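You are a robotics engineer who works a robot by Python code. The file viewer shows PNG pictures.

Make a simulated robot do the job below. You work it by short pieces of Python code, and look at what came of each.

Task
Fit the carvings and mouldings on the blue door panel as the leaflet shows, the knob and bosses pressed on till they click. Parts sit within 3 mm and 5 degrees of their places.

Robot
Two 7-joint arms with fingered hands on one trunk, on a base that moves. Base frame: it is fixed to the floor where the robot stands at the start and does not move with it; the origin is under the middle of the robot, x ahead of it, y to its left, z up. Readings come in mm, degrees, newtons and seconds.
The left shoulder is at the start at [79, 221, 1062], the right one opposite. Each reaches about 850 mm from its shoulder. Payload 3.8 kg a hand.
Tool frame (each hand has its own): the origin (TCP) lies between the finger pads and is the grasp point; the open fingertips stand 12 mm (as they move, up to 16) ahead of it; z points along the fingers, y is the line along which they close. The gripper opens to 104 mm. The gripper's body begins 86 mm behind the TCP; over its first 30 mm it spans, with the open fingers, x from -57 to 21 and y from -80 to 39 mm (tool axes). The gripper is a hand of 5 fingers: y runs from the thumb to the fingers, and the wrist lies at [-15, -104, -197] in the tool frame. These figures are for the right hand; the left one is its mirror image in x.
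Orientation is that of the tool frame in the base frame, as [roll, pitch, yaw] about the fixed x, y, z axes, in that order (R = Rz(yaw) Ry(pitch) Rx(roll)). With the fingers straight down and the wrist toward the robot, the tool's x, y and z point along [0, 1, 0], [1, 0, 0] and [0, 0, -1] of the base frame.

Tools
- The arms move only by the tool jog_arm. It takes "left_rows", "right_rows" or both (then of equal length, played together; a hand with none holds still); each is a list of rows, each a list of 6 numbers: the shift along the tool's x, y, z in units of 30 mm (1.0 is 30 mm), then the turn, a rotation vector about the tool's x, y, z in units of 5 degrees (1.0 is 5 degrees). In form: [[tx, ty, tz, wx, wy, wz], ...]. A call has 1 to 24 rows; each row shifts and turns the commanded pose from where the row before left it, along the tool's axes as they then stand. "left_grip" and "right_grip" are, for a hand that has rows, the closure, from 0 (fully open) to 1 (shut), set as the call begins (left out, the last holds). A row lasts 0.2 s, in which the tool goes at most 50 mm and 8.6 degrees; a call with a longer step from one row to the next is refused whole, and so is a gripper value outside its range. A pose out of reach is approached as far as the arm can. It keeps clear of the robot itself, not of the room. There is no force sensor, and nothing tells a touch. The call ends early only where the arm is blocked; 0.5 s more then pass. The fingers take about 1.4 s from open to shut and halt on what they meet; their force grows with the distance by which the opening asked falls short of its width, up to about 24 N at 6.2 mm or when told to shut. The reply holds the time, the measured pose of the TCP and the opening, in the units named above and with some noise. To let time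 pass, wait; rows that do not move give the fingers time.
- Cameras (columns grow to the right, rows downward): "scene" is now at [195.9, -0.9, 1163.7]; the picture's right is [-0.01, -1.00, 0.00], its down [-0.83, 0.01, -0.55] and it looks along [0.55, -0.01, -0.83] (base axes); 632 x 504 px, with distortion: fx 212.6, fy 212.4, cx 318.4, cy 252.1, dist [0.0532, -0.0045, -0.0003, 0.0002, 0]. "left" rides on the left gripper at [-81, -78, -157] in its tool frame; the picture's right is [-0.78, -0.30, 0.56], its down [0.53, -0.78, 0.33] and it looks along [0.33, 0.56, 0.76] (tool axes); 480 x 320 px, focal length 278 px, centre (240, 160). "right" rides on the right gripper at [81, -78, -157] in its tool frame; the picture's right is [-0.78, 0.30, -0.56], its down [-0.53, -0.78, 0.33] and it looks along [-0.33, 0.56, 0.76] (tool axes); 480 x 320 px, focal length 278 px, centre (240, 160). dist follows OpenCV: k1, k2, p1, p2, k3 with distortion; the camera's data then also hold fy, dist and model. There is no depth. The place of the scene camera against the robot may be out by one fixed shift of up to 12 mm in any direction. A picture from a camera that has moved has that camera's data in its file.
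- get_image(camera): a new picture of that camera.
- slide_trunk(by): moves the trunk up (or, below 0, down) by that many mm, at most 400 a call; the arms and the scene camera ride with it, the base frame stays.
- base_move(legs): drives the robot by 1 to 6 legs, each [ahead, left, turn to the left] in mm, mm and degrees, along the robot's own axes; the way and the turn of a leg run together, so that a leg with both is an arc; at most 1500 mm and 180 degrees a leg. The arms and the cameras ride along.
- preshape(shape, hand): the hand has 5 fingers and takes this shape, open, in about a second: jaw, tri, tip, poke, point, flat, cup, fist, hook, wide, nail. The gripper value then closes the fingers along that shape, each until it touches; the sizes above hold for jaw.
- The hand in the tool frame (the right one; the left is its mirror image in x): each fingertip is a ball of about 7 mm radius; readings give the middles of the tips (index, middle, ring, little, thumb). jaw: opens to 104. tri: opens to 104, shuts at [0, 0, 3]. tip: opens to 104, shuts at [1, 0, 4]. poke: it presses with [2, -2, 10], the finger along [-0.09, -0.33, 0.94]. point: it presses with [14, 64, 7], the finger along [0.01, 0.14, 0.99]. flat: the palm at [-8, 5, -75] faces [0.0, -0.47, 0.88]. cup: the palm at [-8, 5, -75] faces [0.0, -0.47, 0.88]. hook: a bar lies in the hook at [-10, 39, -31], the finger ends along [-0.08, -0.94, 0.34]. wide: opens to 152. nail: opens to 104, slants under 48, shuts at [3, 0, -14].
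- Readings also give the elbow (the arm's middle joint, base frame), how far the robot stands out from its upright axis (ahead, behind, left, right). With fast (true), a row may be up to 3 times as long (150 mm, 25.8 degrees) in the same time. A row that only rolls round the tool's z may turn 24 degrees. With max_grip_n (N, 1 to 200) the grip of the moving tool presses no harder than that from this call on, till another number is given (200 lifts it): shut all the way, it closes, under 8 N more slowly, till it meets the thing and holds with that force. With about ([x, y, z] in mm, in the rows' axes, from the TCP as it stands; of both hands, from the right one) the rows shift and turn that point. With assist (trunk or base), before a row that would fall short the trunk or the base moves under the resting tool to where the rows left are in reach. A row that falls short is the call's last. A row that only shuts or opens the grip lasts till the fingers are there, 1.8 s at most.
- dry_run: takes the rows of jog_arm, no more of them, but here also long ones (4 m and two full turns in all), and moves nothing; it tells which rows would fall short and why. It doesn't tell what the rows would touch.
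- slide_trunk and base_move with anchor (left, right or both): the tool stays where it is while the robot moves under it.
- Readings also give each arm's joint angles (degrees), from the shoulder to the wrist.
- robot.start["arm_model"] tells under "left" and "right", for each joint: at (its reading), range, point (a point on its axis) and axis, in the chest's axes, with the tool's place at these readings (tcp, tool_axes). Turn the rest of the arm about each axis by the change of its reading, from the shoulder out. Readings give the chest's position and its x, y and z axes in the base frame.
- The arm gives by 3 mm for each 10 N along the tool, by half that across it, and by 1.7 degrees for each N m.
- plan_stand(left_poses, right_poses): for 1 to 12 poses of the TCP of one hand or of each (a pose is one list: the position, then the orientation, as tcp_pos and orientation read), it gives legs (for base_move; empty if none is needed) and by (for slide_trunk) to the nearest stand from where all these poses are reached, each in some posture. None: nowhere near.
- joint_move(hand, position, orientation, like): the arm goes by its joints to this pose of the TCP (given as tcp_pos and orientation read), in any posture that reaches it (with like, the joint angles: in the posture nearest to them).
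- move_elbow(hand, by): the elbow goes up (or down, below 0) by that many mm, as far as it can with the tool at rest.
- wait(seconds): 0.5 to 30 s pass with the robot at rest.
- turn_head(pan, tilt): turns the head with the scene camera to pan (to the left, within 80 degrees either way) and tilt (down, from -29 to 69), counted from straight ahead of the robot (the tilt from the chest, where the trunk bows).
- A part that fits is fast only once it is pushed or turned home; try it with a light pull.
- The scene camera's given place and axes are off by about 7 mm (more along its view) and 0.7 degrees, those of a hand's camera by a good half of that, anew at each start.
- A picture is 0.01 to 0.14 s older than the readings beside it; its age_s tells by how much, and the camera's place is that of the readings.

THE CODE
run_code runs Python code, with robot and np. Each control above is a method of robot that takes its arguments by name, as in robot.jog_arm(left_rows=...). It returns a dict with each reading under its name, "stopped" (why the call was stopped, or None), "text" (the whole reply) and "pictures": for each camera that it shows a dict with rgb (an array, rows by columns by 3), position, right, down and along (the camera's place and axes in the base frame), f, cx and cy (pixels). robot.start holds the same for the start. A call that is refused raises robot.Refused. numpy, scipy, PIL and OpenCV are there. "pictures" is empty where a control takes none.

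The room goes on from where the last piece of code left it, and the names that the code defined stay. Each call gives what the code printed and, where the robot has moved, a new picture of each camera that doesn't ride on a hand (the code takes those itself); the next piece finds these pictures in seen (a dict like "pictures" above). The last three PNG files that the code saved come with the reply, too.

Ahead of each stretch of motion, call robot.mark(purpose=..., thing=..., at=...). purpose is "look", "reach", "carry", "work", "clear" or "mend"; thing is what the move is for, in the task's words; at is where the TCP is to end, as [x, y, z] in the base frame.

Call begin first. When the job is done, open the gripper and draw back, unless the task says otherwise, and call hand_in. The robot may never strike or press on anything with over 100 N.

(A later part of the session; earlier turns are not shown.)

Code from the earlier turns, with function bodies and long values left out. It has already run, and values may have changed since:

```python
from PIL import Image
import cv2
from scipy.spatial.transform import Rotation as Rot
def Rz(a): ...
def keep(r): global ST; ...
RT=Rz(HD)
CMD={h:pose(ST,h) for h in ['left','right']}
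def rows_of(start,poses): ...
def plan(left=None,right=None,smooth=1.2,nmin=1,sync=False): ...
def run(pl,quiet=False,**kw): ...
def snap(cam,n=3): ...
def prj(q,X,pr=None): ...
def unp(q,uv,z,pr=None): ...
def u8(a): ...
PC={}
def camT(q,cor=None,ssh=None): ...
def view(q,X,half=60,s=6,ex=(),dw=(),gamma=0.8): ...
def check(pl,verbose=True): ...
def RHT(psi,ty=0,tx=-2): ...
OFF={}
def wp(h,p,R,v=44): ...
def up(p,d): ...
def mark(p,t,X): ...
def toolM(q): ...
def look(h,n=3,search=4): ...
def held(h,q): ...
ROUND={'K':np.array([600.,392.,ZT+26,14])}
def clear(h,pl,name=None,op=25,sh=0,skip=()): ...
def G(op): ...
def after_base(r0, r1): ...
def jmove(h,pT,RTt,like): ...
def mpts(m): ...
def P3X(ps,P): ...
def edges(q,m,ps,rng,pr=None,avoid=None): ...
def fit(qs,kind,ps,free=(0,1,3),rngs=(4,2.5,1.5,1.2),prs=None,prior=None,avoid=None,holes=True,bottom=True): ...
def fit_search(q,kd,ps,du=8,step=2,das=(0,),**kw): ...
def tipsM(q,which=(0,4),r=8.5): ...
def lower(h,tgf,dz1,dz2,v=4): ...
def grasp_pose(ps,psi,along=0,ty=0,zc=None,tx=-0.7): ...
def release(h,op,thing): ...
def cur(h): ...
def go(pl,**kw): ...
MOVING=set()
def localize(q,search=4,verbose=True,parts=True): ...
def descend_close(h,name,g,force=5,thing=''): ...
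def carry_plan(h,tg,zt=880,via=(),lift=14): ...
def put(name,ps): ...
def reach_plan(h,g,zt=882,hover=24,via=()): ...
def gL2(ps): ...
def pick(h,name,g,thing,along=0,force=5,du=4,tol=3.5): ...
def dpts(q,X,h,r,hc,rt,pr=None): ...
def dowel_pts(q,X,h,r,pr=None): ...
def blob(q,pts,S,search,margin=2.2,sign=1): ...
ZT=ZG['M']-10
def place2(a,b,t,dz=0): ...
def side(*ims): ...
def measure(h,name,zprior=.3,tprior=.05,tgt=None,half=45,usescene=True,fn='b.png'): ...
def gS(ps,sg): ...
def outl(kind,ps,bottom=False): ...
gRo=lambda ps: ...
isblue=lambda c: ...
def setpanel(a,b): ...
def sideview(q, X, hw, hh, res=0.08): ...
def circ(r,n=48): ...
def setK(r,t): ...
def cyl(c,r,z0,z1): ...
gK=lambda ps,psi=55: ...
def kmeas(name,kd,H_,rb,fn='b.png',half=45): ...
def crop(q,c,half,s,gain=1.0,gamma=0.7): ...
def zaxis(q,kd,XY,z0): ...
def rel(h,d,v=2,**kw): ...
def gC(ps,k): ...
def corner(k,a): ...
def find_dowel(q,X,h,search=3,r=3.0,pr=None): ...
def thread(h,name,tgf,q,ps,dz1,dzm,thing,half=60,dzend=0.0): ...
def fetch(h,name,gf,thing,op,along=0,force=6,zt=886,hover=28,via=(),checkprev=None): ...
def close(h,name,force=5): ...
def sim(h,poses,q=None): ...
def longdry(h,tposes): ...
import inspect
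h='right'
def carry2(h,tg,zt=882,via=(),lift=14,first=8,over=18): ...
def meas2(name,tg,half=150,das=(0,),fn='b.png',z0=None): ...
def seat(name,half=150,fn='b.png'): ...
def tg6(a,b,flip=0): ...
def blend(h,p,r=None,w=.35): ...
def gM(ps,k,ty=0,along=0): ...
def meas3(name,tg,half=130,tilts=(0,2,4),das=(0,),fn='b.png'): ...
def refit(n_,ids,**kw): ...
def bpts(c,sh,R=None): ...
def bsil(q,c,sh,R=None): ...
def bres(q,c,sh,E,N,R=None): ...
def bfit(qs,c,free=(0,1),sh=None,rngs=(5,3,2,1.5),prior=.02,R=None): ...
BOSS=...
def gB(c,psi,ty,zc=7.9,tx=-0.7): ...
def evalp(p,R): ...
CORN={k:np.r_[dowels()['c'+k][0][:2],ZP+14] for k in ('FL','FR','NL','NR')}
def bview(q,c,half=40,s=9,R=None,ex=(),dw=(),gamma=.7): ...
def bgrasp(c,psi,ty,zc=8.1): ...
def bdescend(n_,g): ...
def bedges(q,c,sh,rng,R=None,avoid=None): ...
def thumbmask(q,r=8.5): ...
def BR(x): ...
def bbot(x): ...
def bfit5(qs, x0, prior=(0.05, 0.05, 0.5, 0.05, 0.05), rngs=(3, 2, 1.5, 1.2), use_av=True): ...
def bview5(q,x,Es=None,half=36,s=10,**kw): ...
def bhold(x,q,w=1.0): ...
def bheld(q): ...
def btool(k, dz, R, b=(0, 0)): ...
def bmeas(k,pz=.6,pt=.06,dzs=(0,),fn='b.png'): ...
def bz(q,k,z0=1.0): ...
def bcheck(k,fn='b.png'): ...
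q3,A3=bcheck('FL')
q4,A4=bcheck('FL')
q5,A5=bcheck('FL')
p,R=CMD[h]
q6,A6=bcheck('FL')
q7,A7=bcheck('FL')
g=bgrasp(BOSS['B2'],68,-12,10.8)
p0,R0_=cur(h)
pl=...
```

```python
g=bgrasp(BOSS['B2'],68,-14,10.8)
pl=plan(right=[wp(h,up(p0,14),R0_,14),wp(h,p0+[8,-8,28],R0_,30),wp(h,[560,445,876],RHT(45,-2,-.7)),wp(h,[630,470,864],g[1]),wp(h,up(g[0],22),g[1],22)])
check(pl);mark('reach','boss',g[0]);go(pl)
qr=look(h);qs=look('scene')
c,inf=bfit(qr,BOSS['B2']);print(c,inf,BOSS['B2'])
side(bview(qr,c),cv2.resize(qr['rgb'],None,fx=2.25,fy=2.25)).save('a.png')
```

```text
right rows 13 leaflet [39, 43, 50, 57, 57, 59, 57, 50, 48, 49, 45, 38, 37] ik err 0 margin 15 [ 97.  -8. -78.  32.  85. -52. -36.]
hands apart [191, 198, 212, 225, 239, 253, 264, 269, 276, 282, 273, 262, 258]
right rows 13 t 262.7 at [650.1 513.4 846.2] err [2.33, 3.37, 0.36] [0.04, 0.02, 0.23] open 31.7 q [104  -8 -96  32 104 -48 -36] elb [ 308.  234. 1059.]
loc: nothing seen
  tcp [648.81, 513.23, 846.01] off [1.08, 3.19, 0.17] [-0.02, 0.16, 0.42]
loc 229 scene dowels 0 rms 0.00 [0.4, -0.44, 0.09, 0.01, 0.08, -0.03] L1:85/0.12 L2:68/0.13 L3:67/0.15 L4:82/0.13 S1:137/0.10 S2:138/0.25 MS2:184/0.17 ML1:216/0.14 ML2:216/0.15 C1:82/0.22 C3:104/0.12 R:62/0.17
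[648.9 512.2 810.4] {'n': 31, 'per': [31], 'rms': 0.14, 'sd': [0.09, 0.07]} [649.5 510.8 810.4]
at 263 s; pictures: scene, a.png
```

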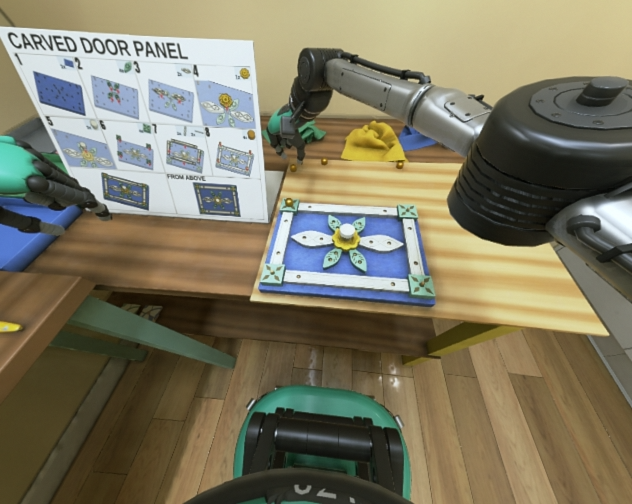

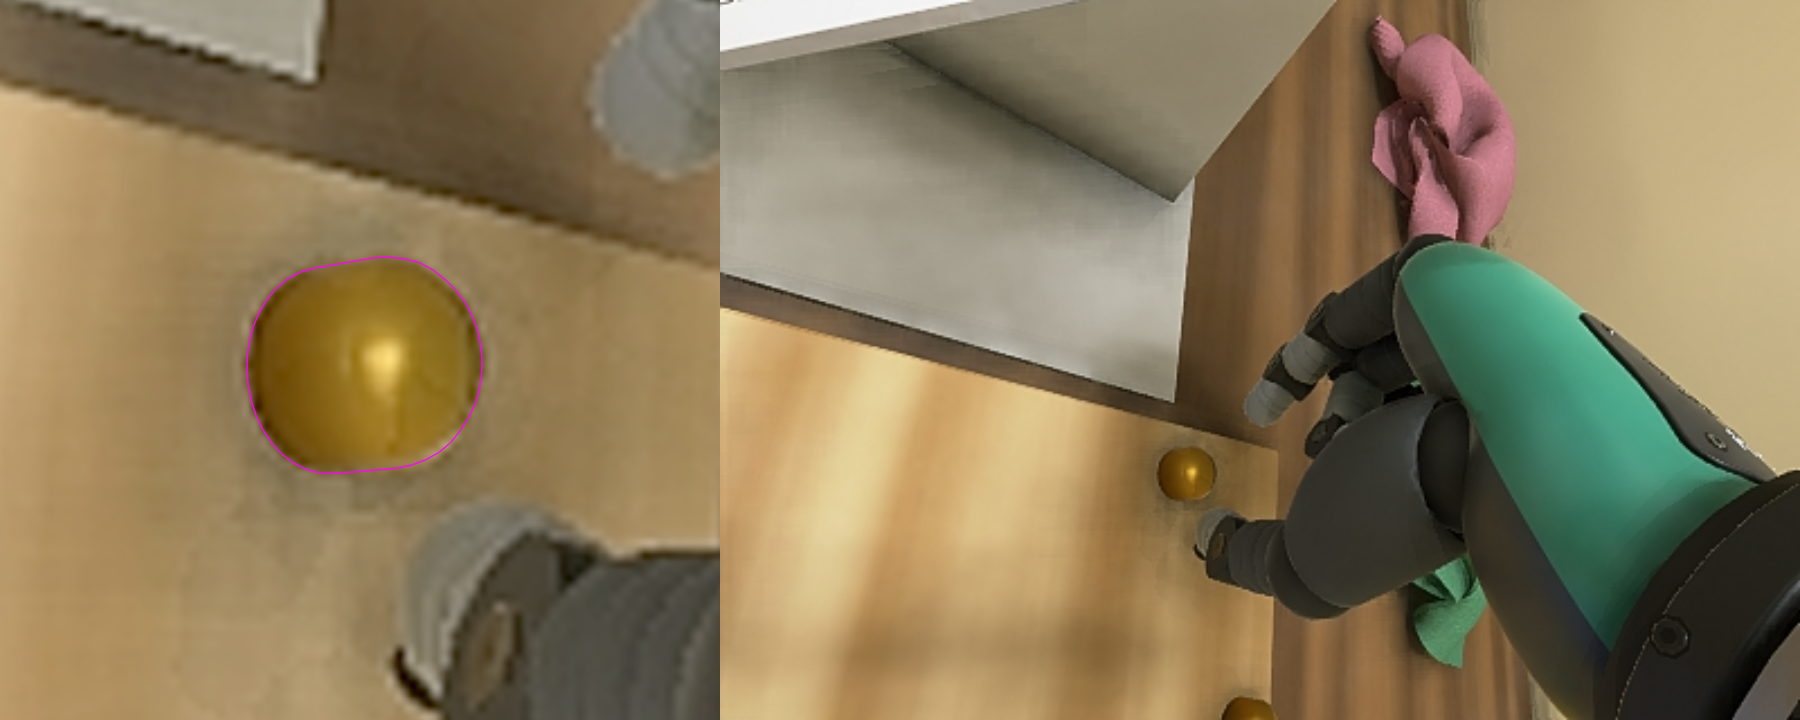

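```python
BOSS['B2']=c.copy()
qr,c=bdescend('B2',bgrasp(BOSS['B2'],68,-14,10.8))
```

```text
right clear B2:10 B2:5 B2:4 B2:4
right rows 4 t 263.8 at [648.3 513.1 825.6] err [0.74, 2.89, 1.02] [-0.09, -0.03, 0.42] open 31.7 q [102  -8 -96  33 102 -46 -36] elb [ 311.  234. 1045.]
loc: nothing seen
  tcp [648.68, 513.08, 825.7] off [1.15, 2.9, 1.12] [-0.01, -0.04, 0.45]
[649.5, 511.73, 810.39] {'n': 4, 'per': [4], 'rms': 0.06, 'sd': [0.18, 0.36]} axis at 8 mm in tool [0.56, -1.05, 7.38] tip heights [11.52, 12.28] [[0.1, 23.1, 4.2], [-0.1, -25.0, 2.8]]
at 264 s; pictures: scene, a.png
```

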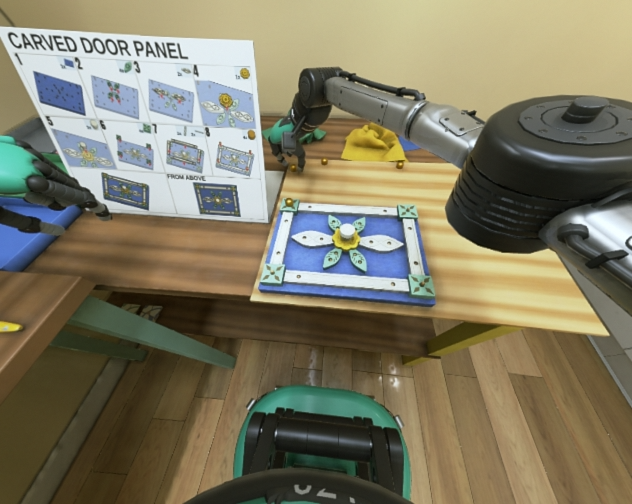

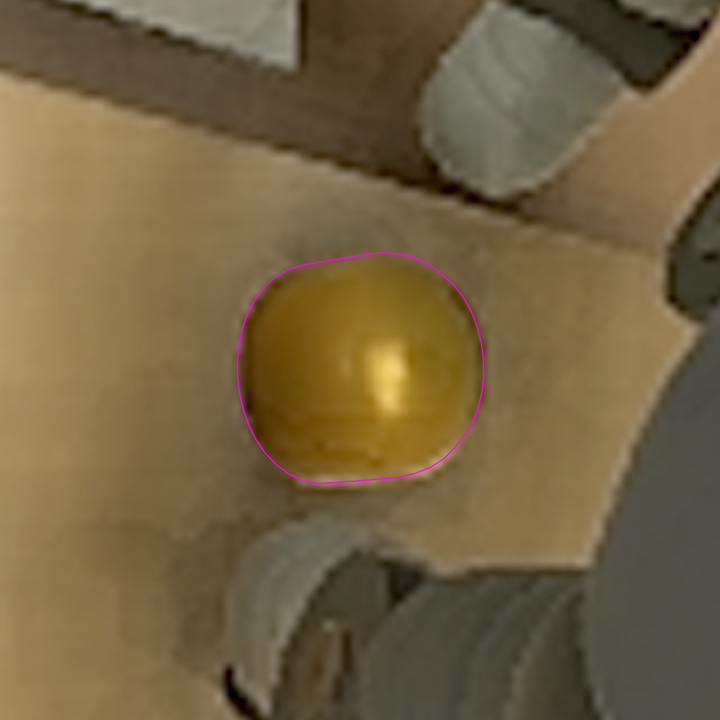

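```python
src=inspect.getsource(bedges).replace("if db>38: g_=gb[i]","if db>max(14,0.3*B[i,j+6:k1+1].mean()): g_=gb[i]").replace("elif dy<-30:","elif dy<-max(14,0.22*Y[i,k0:j-5].mean()):")
exec(src)
c,inf=bfit(qr,c);p,R=toolM(qr);print(c,inf,((c+[0,0,11.5]-p)@R).round(2))
def bclose(n_,d,c):
    p,R=CMD[h]
    if np.linalg.norm(d)>0.5: run(plan(right=[(p+RT@np.array(d),R,2)],smooth=.5),quiet=True)
    q0=look(h);c,inf=bfit(q0,c);p,R=toolM(q0);t=np.array(ST[h+'_fingertips'])[[0,4]];print('before',c.round(2).tolist(),inf['n'],((c+[0,0,10.5]-p)@R).round(2).tolist(),((p+t@R.T)[:,2]-ZT).round(1).tolist())
    q=close(h,n_,8);MOVING.discard(n_)
    x,inf,Es=bfit5(q,np.r_[c+[0,0,7.5],0,0],prior=np.array([.05,.05,1.5,.05,.05]));p,R=toolM(q);t=np.array(ST[h+'_fingertips'])[[0,4]]
    print(x.round(2).tolist(),inf,'in tool',((x[:3]-p)@R).round(2).tolist(),'tips over board',((p+t@R.T)[:,2]-ZT).round(1).tolist())
    Image.fromarray(bview5(q,x,Es[0])).save('a.png');return q,x
d=R@np.array([-0.3,0.2,0]);d[2]=-1.0
qr,x=bclose('B2',d,c)
```

```text
[649.7 511.5 810.4] {'n': 31, 'per': [44], 'rms': 0.28, 'sd': [0.12, 0.15]} [-0.6 -1.1  4. ]
loc: nothing seen
  tcp [648.32, 514.63, 824.74] off [0.45, 4.37, 1.16] [-0.14, -0.13, 0.51]
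before [648.29, 513.19, 810.39] 31 [0.45, -1.4, 3.84] [10.5, 11.4]
closed 12.4 [[0.4, 12.0, 3.6], [0.0, -14.0, 3.1]] 266.1
  tcp [648.29, 514.72, 825.15]
[648.15, 513.64, 817.88, 1.04, -3.12] {'n': 29, 'per': [33], 'rms': 0.27, 'sd': [0.23, 0.15, 0.2, 3.33, 4.19]} in tool [1.54, -1.14, 7.09] tips over board [11.3, 11.6]
at 266 s; pictures: scene, a.png
```

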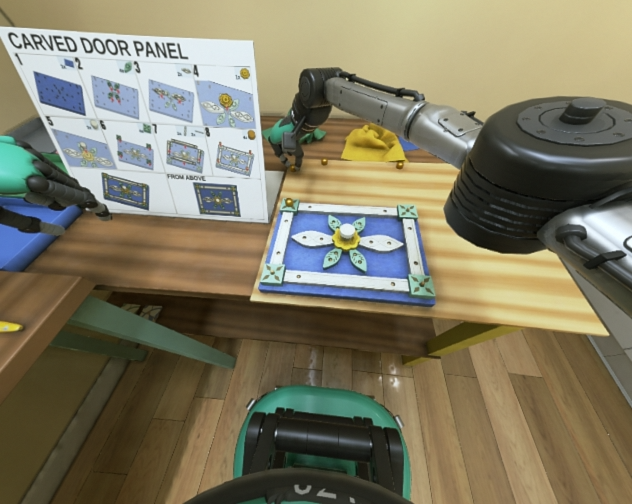

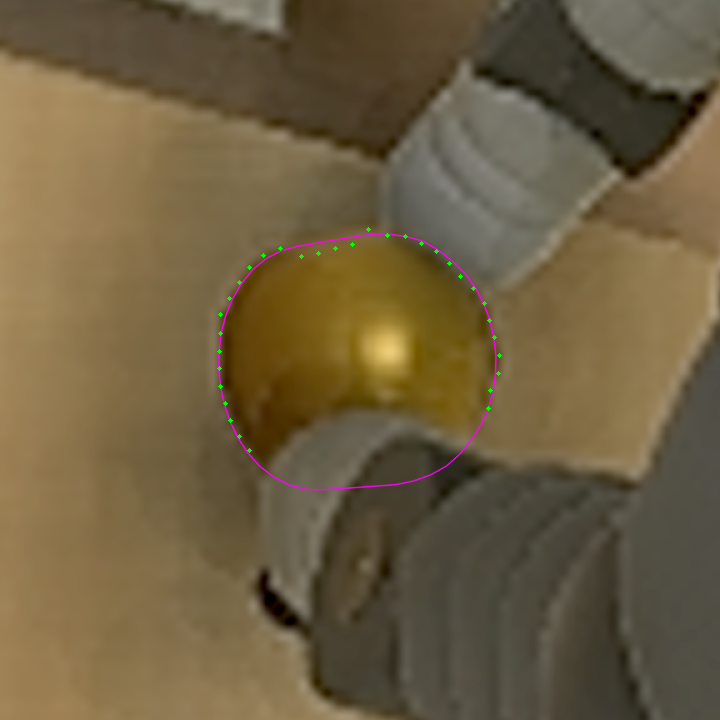

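```python
bhold(x,qr,0.0);del ROUND['B2']
Rb0=cur(h)[1];Rb=Rz(20)@Rb0
OFF[h]=(np.array([1.2,2.4,0.6]),OFF[h][1]);p0,Rb0=cur(h)
t=btool('NL',12.5,Rb);print(t[0])
pl=plan(right=[wp(h,up(p0,14),Rb0,10),wp(h,np.r_[p0[:2]+[-8,-16],862],Rb0,25),wp(h,[600,455,886],Rb0),wp(h,[490,452,892],Rz(12)@Rb0),wp(h,np.r_[t[0][:2]+[6,-1],886],Rb,36),wp(h,t[0],Rb,8)]);check(pl);clear(h,pl,op=14,sh=-1)
r=robot.dry_run(right_rows=rows_of(CMD[h],pl[h]));print(r['text'][:100]);assert 'every row is in reach' in r['text']
mark('carry','boss',btool('NL',0,Rb)[0])
run({h:pl[h][:3]})
q=snap(h);camT(q);pr=bheld(q);x_,inf,Es=bfit5(q,pr,prior=np.array([.05,.05,.6,.06,.06]));print(pr.round(2),x_.round(2),inf,ST['right_opening'])
assert inf['n']>15 and np.abs(x_[:3]-pr[:3]).max()<1.5
run({h:pl[h][3:]})
qr,qs,x=bmeas('NL')
```

```text
[313.  492.5 869.7]
right rows 15 leaflet [39, 40, 38, 36, 41, 41, 42, 56, 70, 92, 118, 143, 148, 148, 147] ik err 0 margin 17 [ 94.  28. -82. 127.  65. -63.  10.]
hands apart [257, 258, 265, 278, 289, 277, 256, 236, 217, 200, 188, 183, 184, 186, 187]
right clear B3:63 B3:64 B3:63 B3:65 B3:82 C1:56 bFL:31 bFL:26 bFL:30 S2:39 MS1:38 cNL:28 cNL:20 cNL:14 cNL:12
every row is in reach
right fingertips at the last pose, as now bent (base frame): [[469.0, 364.0, 8
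right rows 3 t 267.2 at [642.1 500.2 857.3] err [1.57, 3.32, 1.08] [0.05, -0.19, 0.37] open 12.1 q [106  -1 -96  43 100 -47 -30] elb [ 315.  204. 1063.]
[641.5 498.1 848.8   0.2  -0. ] [641.4 498.6 848.5   0.9  -0.5] {'n': 35, 'per': [35], 'rms': 0.18, 'sd': [0.56, 0.19, 0.62, 1.69, 2.71]} 12.1
right rows 12 t 270.1 at [311.9 491.9 869.4] err [0.12, 1.77, 0.34] [0.07, 0.07, 0.07] open 0.1 q [ 119   26 -103  127   72  -44   19] elb [ 291.   66. 1134.]
loc 234 right dowels 0 rms 0.00 [1.13, 1.32, 1.47, -0.09, 0.06, 0.07] S2:68/0.26 C1:79/0.23 C3:83/0.21
  tcp [313.6, 492.04, 869.15] off [1.79, 1.94, 0.09] [-0.06, 0.06, -0.11]
loc 235 scene dowels 0 rms 0.00 [0.46, -0.31, 0.0, 0.03, 0.07, -0.0] L1:84/0.18 L4:82/0.15 S1:138/0.13 MS2:183/0.17 ML1:55/0.19 ML2:184/0.21 C3:76/0.19 R:40/0.13
tips [[1.7, 2.7, 4.2], [0.1, -7.5, 3.1]] mid [313.52, 489.69, 865.36] 0.1
pred [313.8, 490.98, 861.88, 0.07, 0.19]
meas [313.8, 490.98, 861.88, 0.07, 0.19] {'n': 0, 'per': [0], 'rms': 9, 'sd': [6.0, 6.0, 0.5, 5.0, 5.0]}
bottom - seat [0.53, -0.45, 11.99]
at 270 s; pictures: scene, b.png
```

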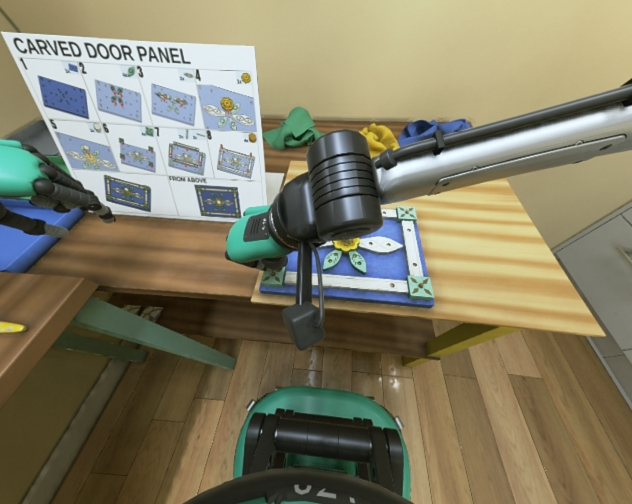

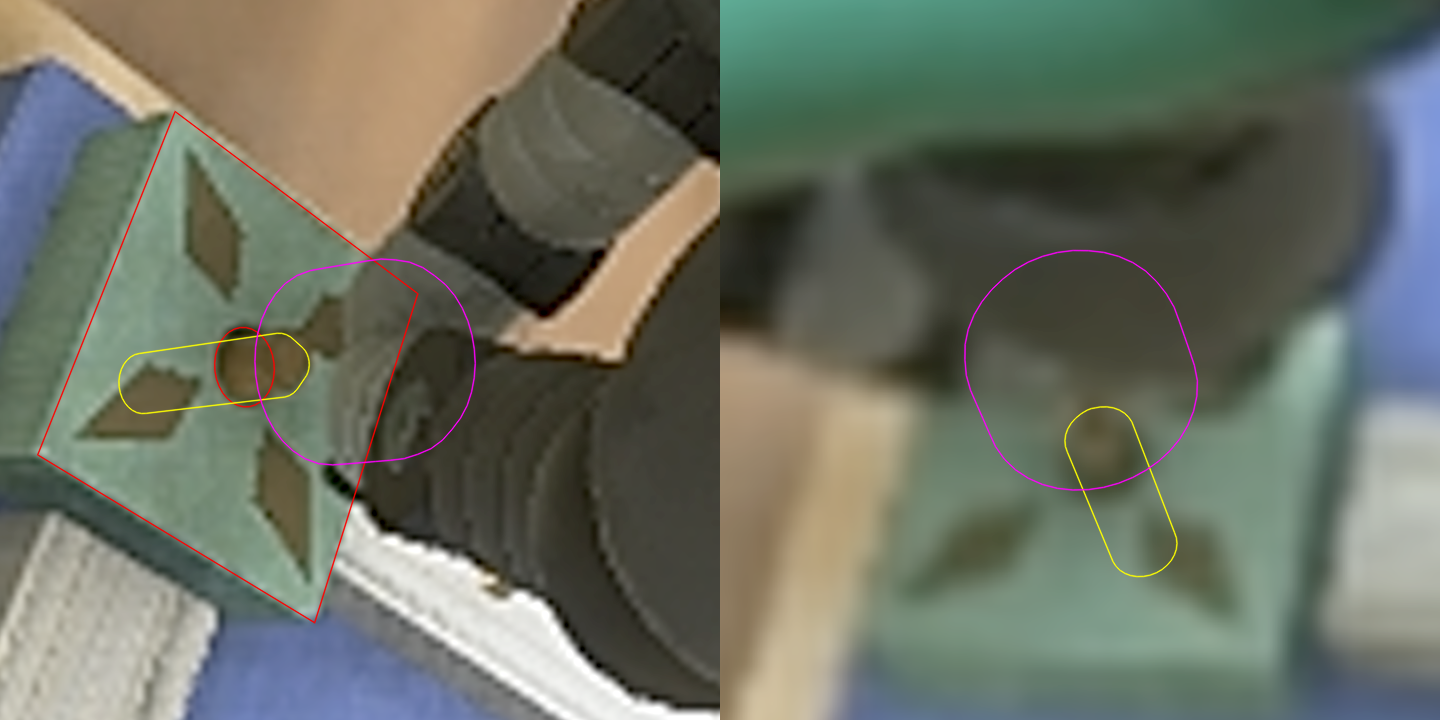

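```python
ql=snap('left')
Image.fromarray(u8(255*(qr['rgb']/255.)**.75)).resize((1440,960),Image.BICUBIC).save('a.png')
Image.fromarray(qs['rgb'][100:420,180:620]).resize((1540,1120),Image.BICUBIC).save('b.png')
Image.fromarray(ql['rgb']).resize((1200,800),Image.BICUBIC).save('c.png')
```

```text
at 270 s; pictures: a.png, b.png, c.png
```

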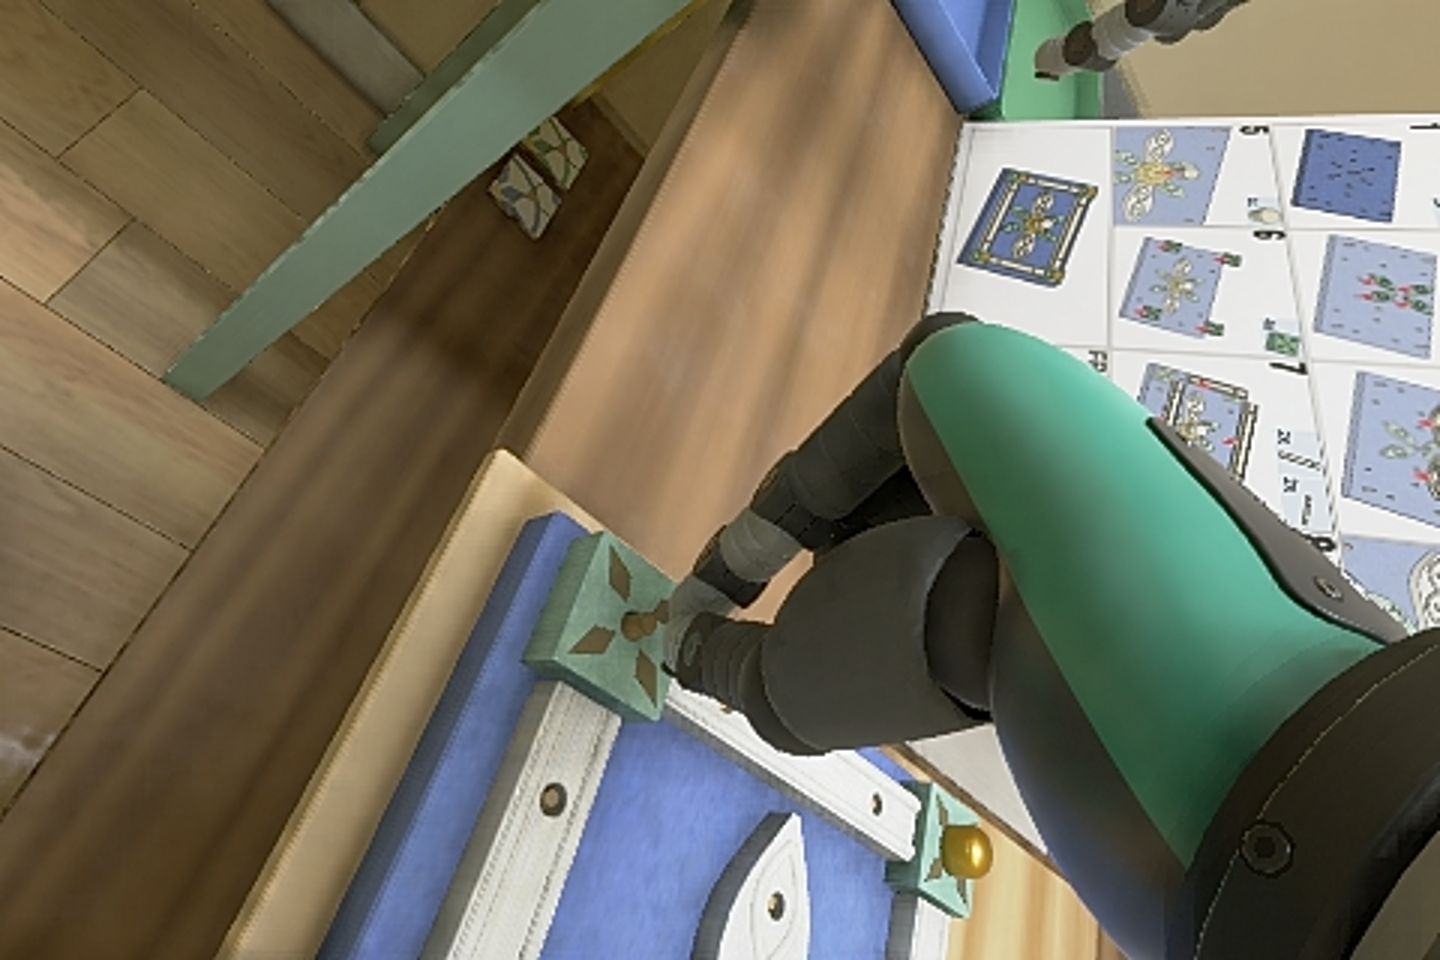

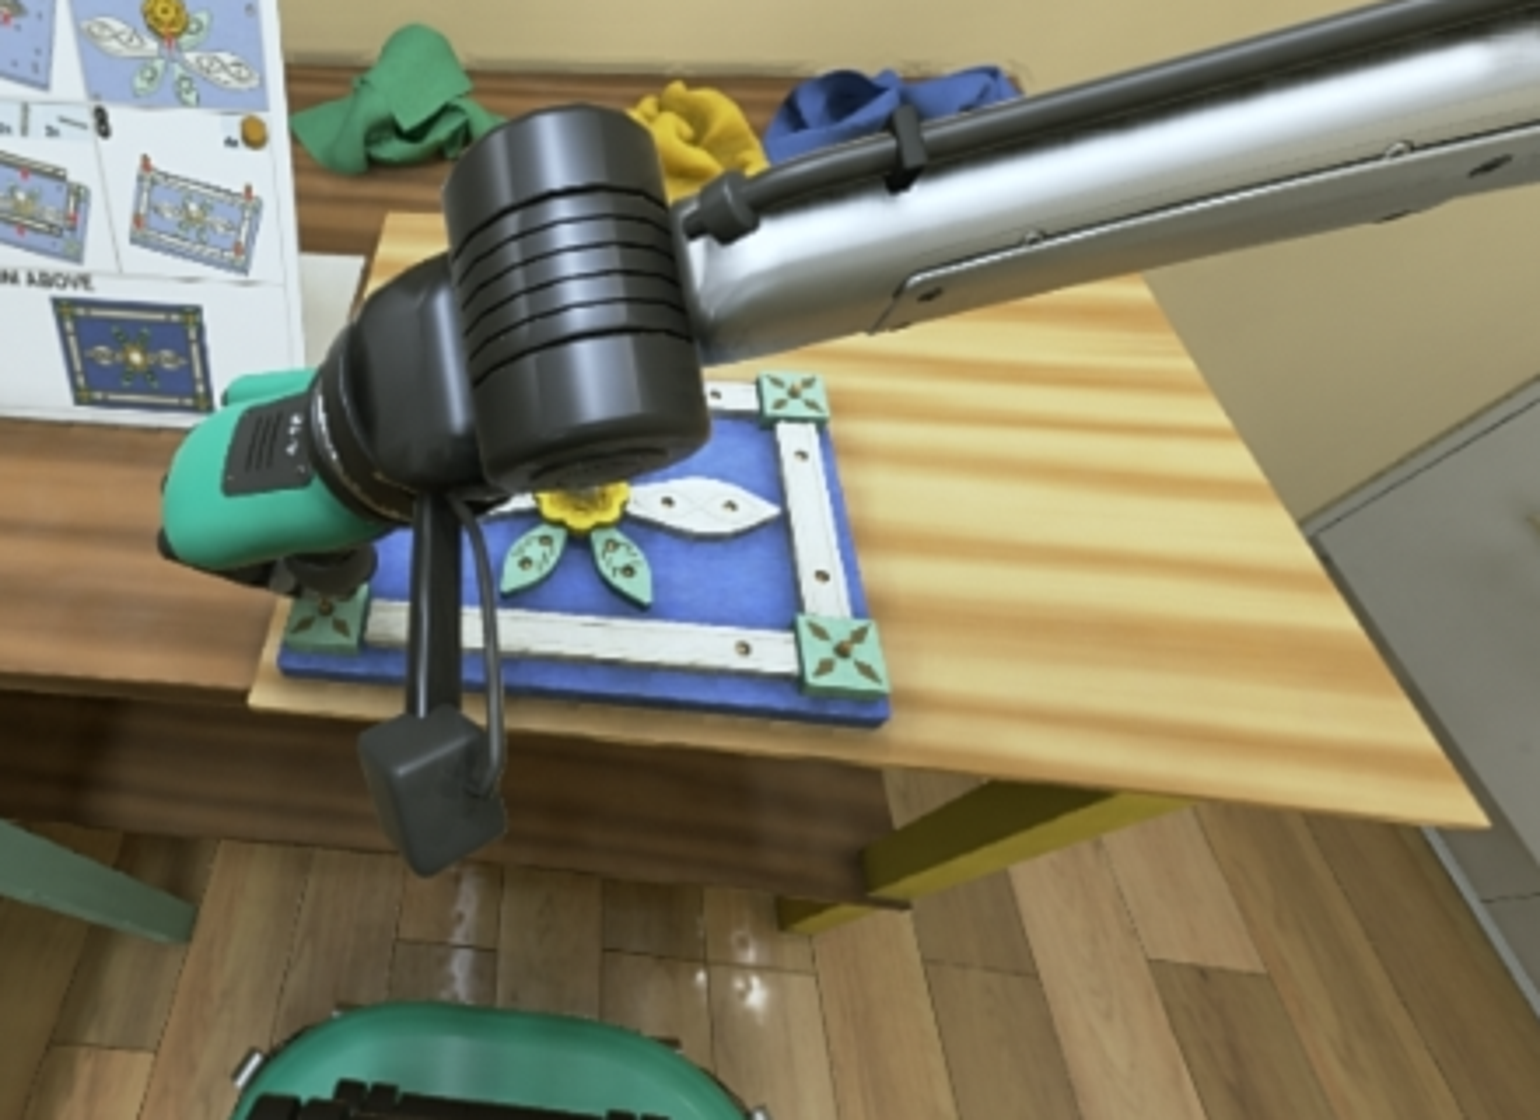

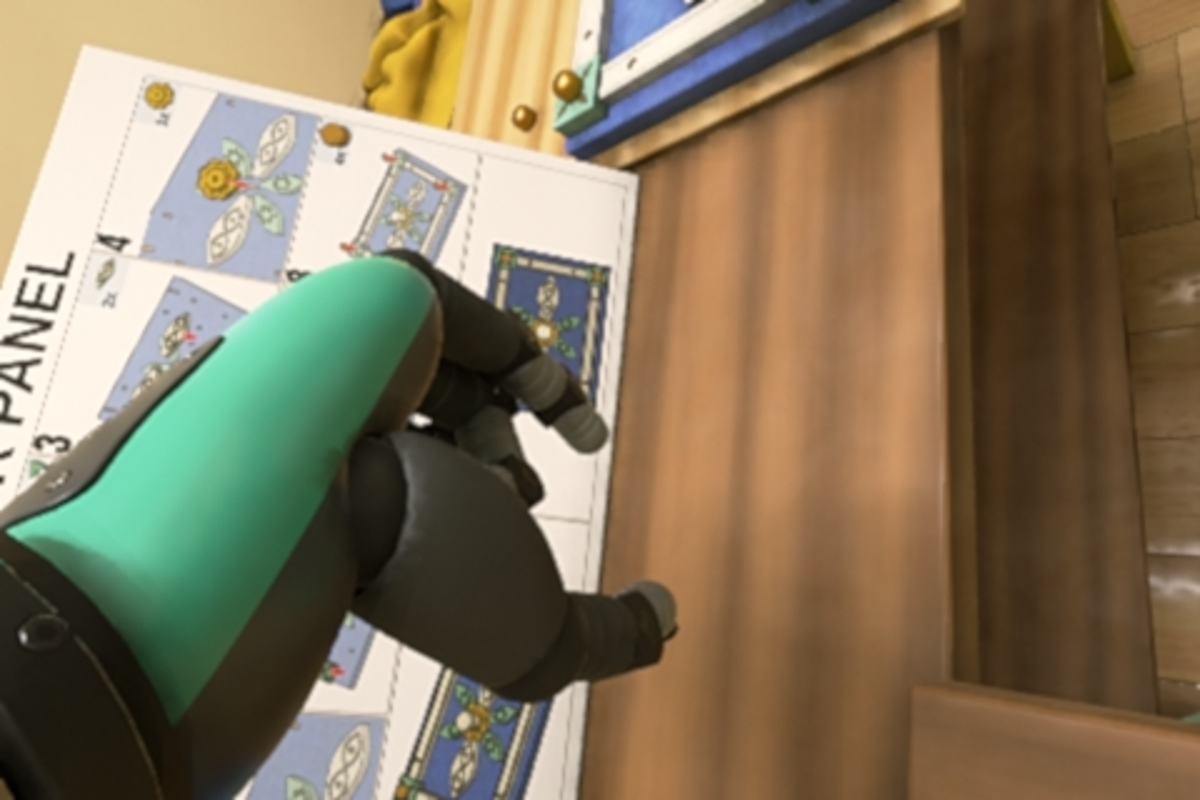

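```python
localize(ql,4)
X=unp(ql,np.array([524/2.5,117/2.5]),ZT+7.5);print(X,camT(ql)[0],prj(ql,BOSS['B3']+[0,0,7]),prj(ql,CORN['FL']+[0,0,7]))
cc,inf=bfit(ql,np.r_[X[:2],ZT]);print(cc,inf)
side(view(ql,X,18,20,gamma=.8),bview(ql,cc,18,20),bview(ql,CORN['FL'],18,20)).save('a.png')
print(prj(qr,X),prj(qs,X))
```

```text
loc 236 left dowels 0 rms 0.00 [-0.47, -0.42, -0.03, 0.03, -0.03, 0.01] ML1:56/0.20 C1:62/0.14
[572.2 452.9 817.9] [ 189.5  777.5 1066.6] [178.9  58.5] [226.3  34.1]
[576.9 448.6 810.4] {'n': 23, 'per': [29], 'rms': 0.15, 'sd': [0.33, 0.27]}
[329.9 335.6] [311.1 189. ]
at 270 s; pictures: none, as the robot has not moved
```

View a.png

```text
The path a.png is not an absolute path, it should start with `/`. Maybe you meant /a.png?
```

```python
ql=snap('left',8);localize(ql,4)
im=side(view(ql,X,14,20,gamma=.8),bview(ql,cc,14,20),bview(ql,CORN['FL'],14,20));im.save('d.png');print(im.size)
```

```text
loc 237 left dowels 0 rms 0.00 [-0.47, -0.42, -0.03, 0.03, -0.03, 0.01] ML1:56/0.21 C1:61/0.11
(1680, 560)
at 270 s; pictures: d.png
```

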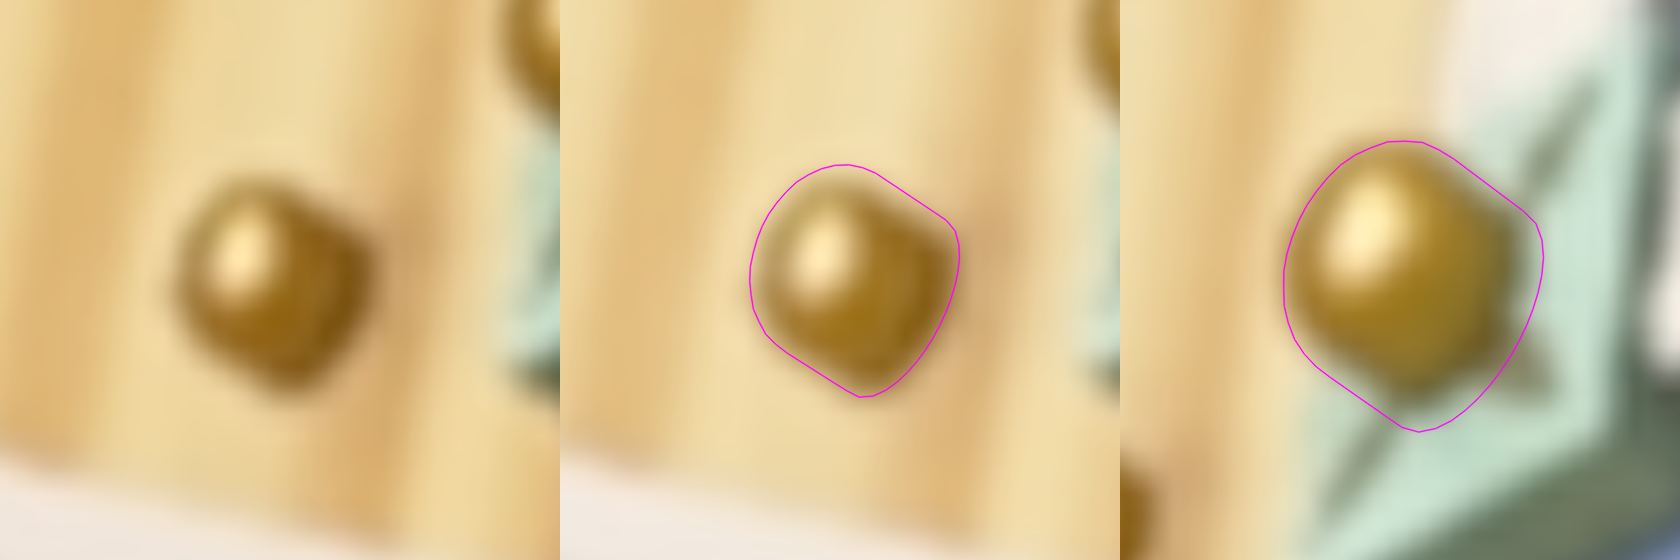

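```python
BOSS['B2']=cc.copy();ROUND['B2']=np.r_[cc[:2],ZT+14.6,9]
g=bgrasp(BOSS['B2'],60,0,8.4);p0,R0_=cur(h)
pl=plan(right=[wp(h,p0+[10,-3,16],R0_,20),wp(h,[470,455,888],RHT(70,-5,-.7)),wp(h,[562,449,874],g[1]),wp(h,up(g[0],26),g[1],22)])
check(pl);clear(h,pl,op=32)
mark('mend','boss',g[0]);go(pl,right_grip=G(32))
qr=look(h);qs=look('scene')
c,inf=bfit(qr,BOSS['B2'],rngs=(8,5,3,2,1.5));print(c,inf,BOSS['B2'])
side(bview(qr,c),cv2.resize(qr['rgb'],None,fx=2.25,fy=2.25)).save('a.png')
```

```text
right rows 10 leaflet [147, 135, 105, 77, 57, 41, 50, 57, 62, 64] ik err 0 margin 17 [ 94.  17. -78.  70.  84. -58. -10.]
hands apart [185, 185, 195, 214, 238, 263, 288, 293, 294, 294]
right clear C3:18 C3:24 C3:35 S2:37 bFL:24 bFL:18 bFL:26 B2:34 B2:21 B2:16
right rows 10 t 272.6 at [577.1 450.2 849. ] err [1.25, 2.82, 0.68] [0.06, -0.13, 0.29] open 32.4 q [106  17 -97  70 101 -48 -11] elb [ 314.  110. 1071.]
loc 238 right dowels 0 rms 0.00 [-0.01, 0.71, 1.38, -0.04, 0.03, -0.03] C1:96/0.15
  tcp [577.68, 449.03, 848.6] off [1.87, 1.68, 0.29] [0.08, -0.18, 0.45]
loc 239 scene dowels 0 rms 0.00 [0.39, -0.39, 0.1, 0.01, 0.08, -0.04] L1:84/0.13 L2:70/0.09 L3:62/0.13 L4:80/0.12 S1:138/0.11 S2:138/0.22 MS2:181/0.15 ML1:216/0.16 ML2:216/0.16 C1:81/0.14 C3:106/0.10 R:62/0.15
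[576.  450.  810.4] {'n': 46, 'per': [48], 'rms': 0.29, 'sd': [0.11, 0.09]} [576.9 448.6 810.4]
at 273 s; pictures: scene, a.png
```

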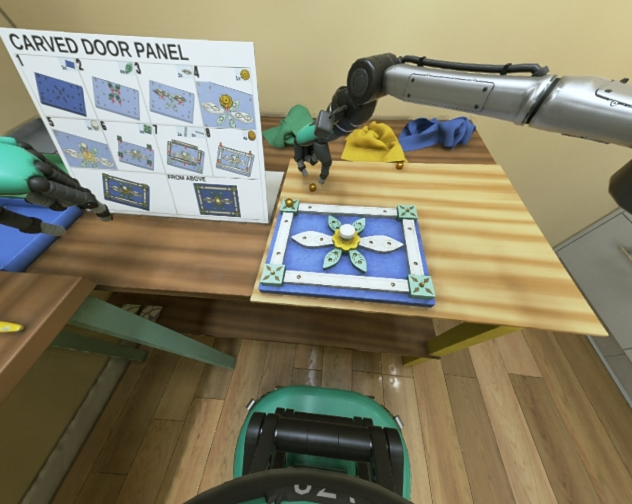

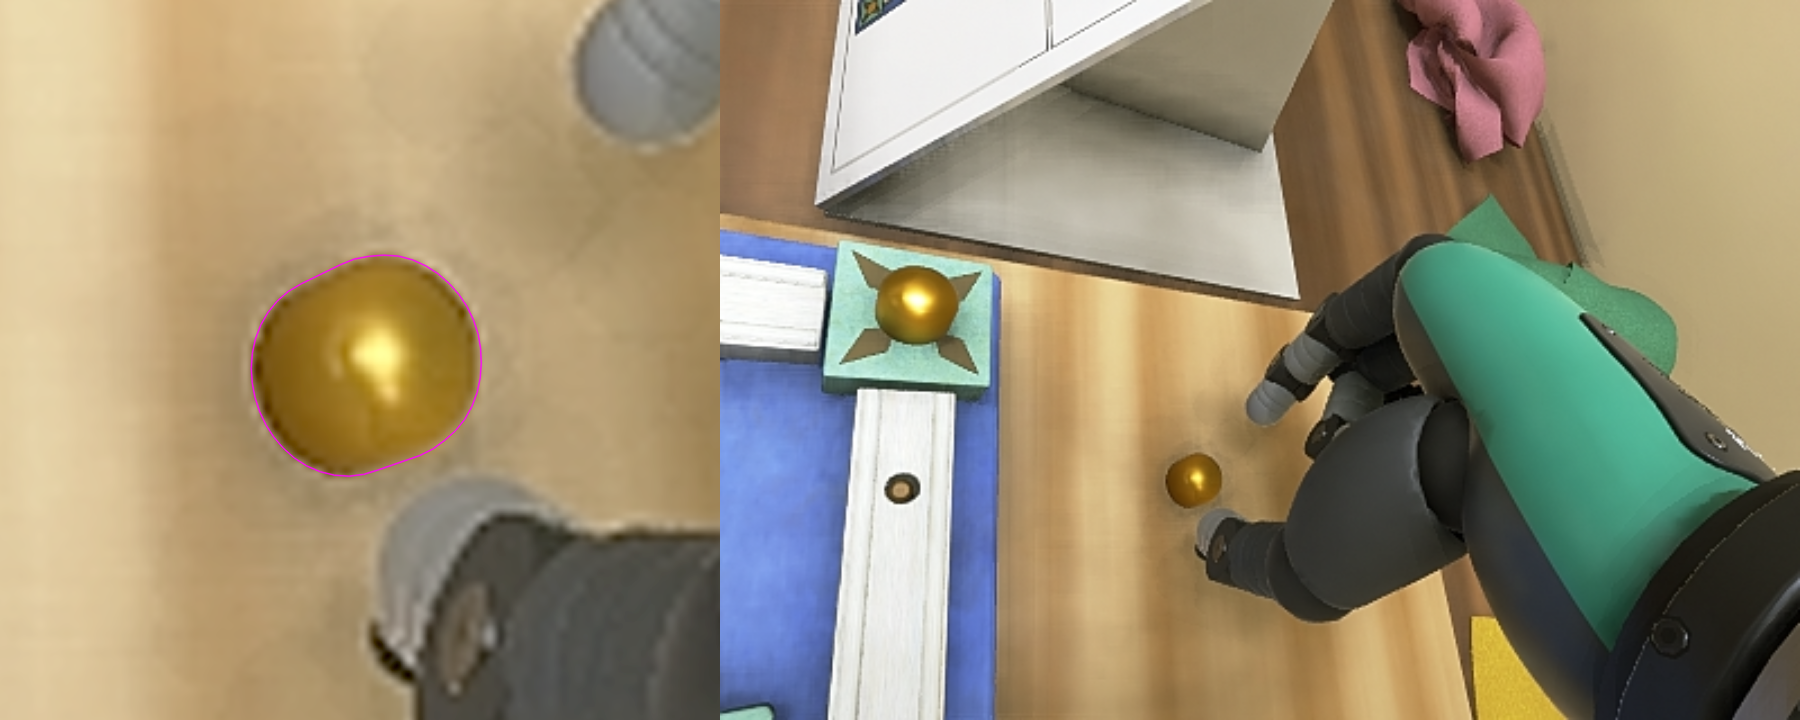

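```python
BOSS['B2']=c.copy()
def bdescend(n_,g,purpose='reach'):
    p0,R0_=cur(h)
    pl=plan(right=[wp(h,np.r_[g[0][:2],min(p0[2]-2,g[0][2]+14)],g[1],12),wp(h,g[0],g[1],7)],smooth=0.8);clear(h,pl,op=ST[h+'_opening'])
    mark(purpose,'boss',g[0]);run(pl)
    q=look(h);c,inf=bfit(q,BOSS[n_]);p,R=toolM(q);t=np.array(ST[h+'_fingertips'])[[0,4]]
    print(c.round(2).tolist(),inf,'axis at 8 mm in tool',((c+[0,0,8]-p)@R).round(2).tolist(),'tip heights',((p+t@R.T)[:,2]-ZT).round(2).tolist(),t.tolist())
    Image.fromarray(bview(q,c)).save('a.png');return q,c
blend(h,[1.5,2.1,0.8],[0,-.15,.35],w=.4)
qr,c=bdescend('B2',bgrasp(BOSS['B2'],60,0,8.3),'mend')
```

```text
right clear B2:11 B2:6 B2:5 B2:5
right rows 4 t 273.8 at [575.7 450.1 822.9] err [0.73, 1.21, 1.09] [0.17, -0.35, 0.21] open 32.4 q [105  17 -99  70 100 -44 -10] elb [ 313.  110. 1065.]
loc 240 right dowels 0 rms 0.00 [0.1, 1.3, 1.32, -0.06, 0.02, -0.03] C1:96/0.12
  tcp [576.21, 450.43, 822.31] off [1.24, 1.55, 0.49] [0.1, -0.43, 0.2]
[576.22, 450.01, 810.39] {'n': 31, 'per': [48], 'rms': 0.21, 'sd': [0.09, 0.08]} axis at 8 mm in tool [-0.2, -0.42, 3.91] tip heights [7.87, 8.54] [[-0.1, 23.3, 4.4], [-0.1, -24.6, 3.0]]
at 274 s; pictures: scene, a.png
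```

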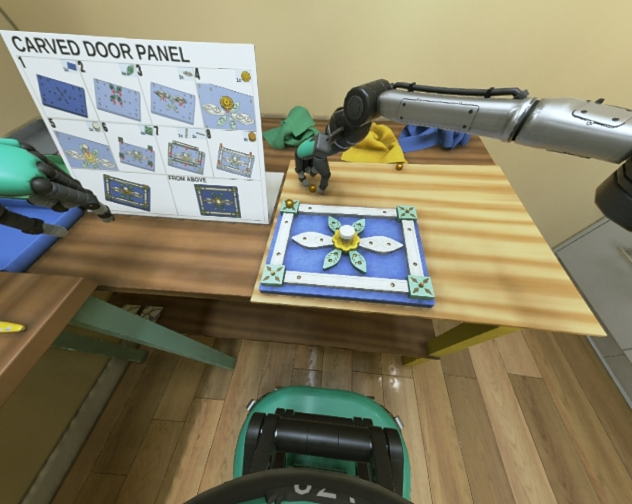

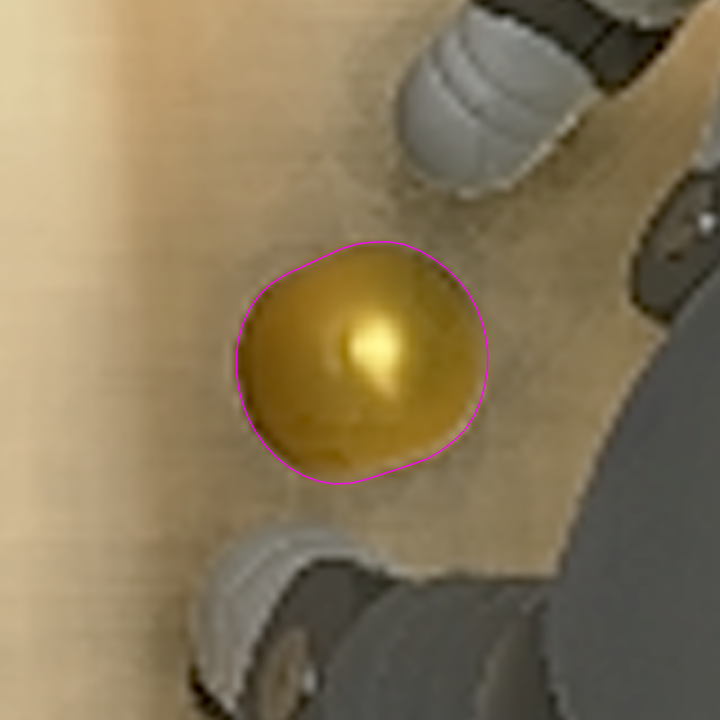

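```python
def bclose(n_,c,force=4.5):
    q=close(h,n_,force);MOVING.discard(n_)
    x,inf,Es=bfit5(q,np.r_[c+[0,0,7.5],0,0],prior=np.array([.05,.05,1.5,.05,.05]));p,R=toolM(q);t=np.array(ST[h+'_fingertips'])[[0,4]]
    print(x.round(2).tolist(),inf,'in tool',((x[:3]-p)@R).round(2).tolist(),'tips over board',((p+t@R.T)[:,2]-ZT).round(1).tolist())
    Image.fromarray(bview5(q,x,Es[0])).save('a.png');return q,x
qr,x=bclose('B2',c)
```

```text
closed 14.7 [[1.4, 11.0, 4.3], [0.0, -16.7, 2.5]] 275.1
  tcp [576.49, 450.44, 821.89]
[574.27, 448.56, 817.86, 4.62, -13.08] {'n': 31, 'per': [35], 'rms': 0.15, 'sd': [0.2, 0.12, 0.21, 1.75, 1.9]} in tool [0.99, -2.8, 3.98] tips over board [7.4, 8.7]
at 275 s; pictures: scene, a.png
```

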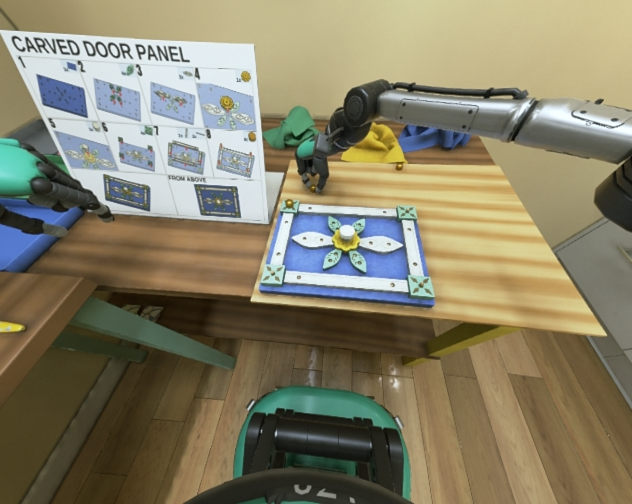

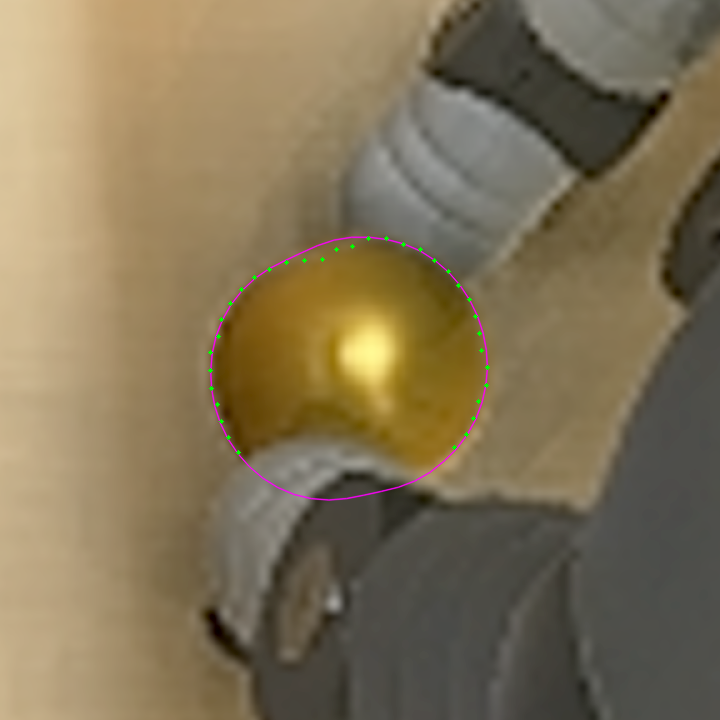

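```python
q=snap(h,8);camT(q);PC[q['id']]=PC[qr['id']].copy();s=look('scene',8)
for z in (7.5,8.5,9.5,10.5):
    x_,inf,Es=bfit5(q,np.r_[574.5,448.7,ZT+z,2,-6],prior=np.array([.05,.05,3,.02,.02]));th=np.radians(np.hypot(*x_[3:]));print(z,x_.round(2).tolist(),inf,'lowest rim',(x_[2]-7.5*np.cos(th)-9*np.sin(th)-ZT).round(2))
x_,inf,Es=bfit5(q,np.r_[574.5,448.7,ZT+9,2,-6],prior=np.array([.05,.05,3,.02,.02]))
xu,infu,Eu=bfit5(q,np.r_[574.5,448.7,ZT+7.5,0,0],prior=np.array([.05,.05,3,5,5]));print(xu,infu)
side(bview5(q,x_,Es[0],half=24,s=12),bview5(q,xu,Eu[0],half=24,s=12),view(q,xu[:3],24,12,gamma=.8)).save('a.png')
side(bview5(s,x_,None,half=12,s=24),bview5(s,xu,None,half=12,s=24),view(s,xu[:3],12,24,gamma=.8)).save('b.png')
```

```text
loc 243 scene dowels 0 rms 0.00 [0.39, -0.35, -0.07, 0.02, 0.08, -0.03] L1:82/0.13 L2:71/0.11 L3:65/0.11 L4:80/0.13 S1:137/0.14 S2:138/0.22 MS2:183/0.14 ML1:216/0.17 ML2:216/0.15 C1:82/0.16 C3:103/0.13 R:62/0.13
7.5 [574.25, 448.55, 817.89, 4.86, -13.3] {'n': 31, 'per': [35], 'rms': 0.16, 'sd': [0.15, 0.11, 0.1, 1.77, 1.83]} lowest rim -1.98
8.5 [573.48, 448.34, 818.89, 5.16, -15.21] {'n': 31, 'per': [35], 'rms': 0.16, 'sd': [0.14, 0.11, 0.1, 1.63, 1.61]} lowest rim -1.2
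9.5 [572.72, 448.14, 819.89, 5.37, -16.92] {'n': 31, 'per': [35], 'rms': 0.17, 'sd': [0.14, 0.11, 0.1, 1.58, 1.45]} lowest rim -0.39
10.5 [571.96, 447.93, 820.89, 5.73, -18.5] {'n': 31, 'per': [35], 'rms': 0.17, 'sd': [0.13, 0.11, 0.1, 1.62, 1.34]} lowest rim 0.43
[575.  448.5 817.9   0.   -0. ] {'n': 28, 'per': [34], 'rms': 0.29, 'sd': [0.13, 0.09, 0.11, 0.06, 0.06]}
at 275 s; pictures: a.png, b.png
```

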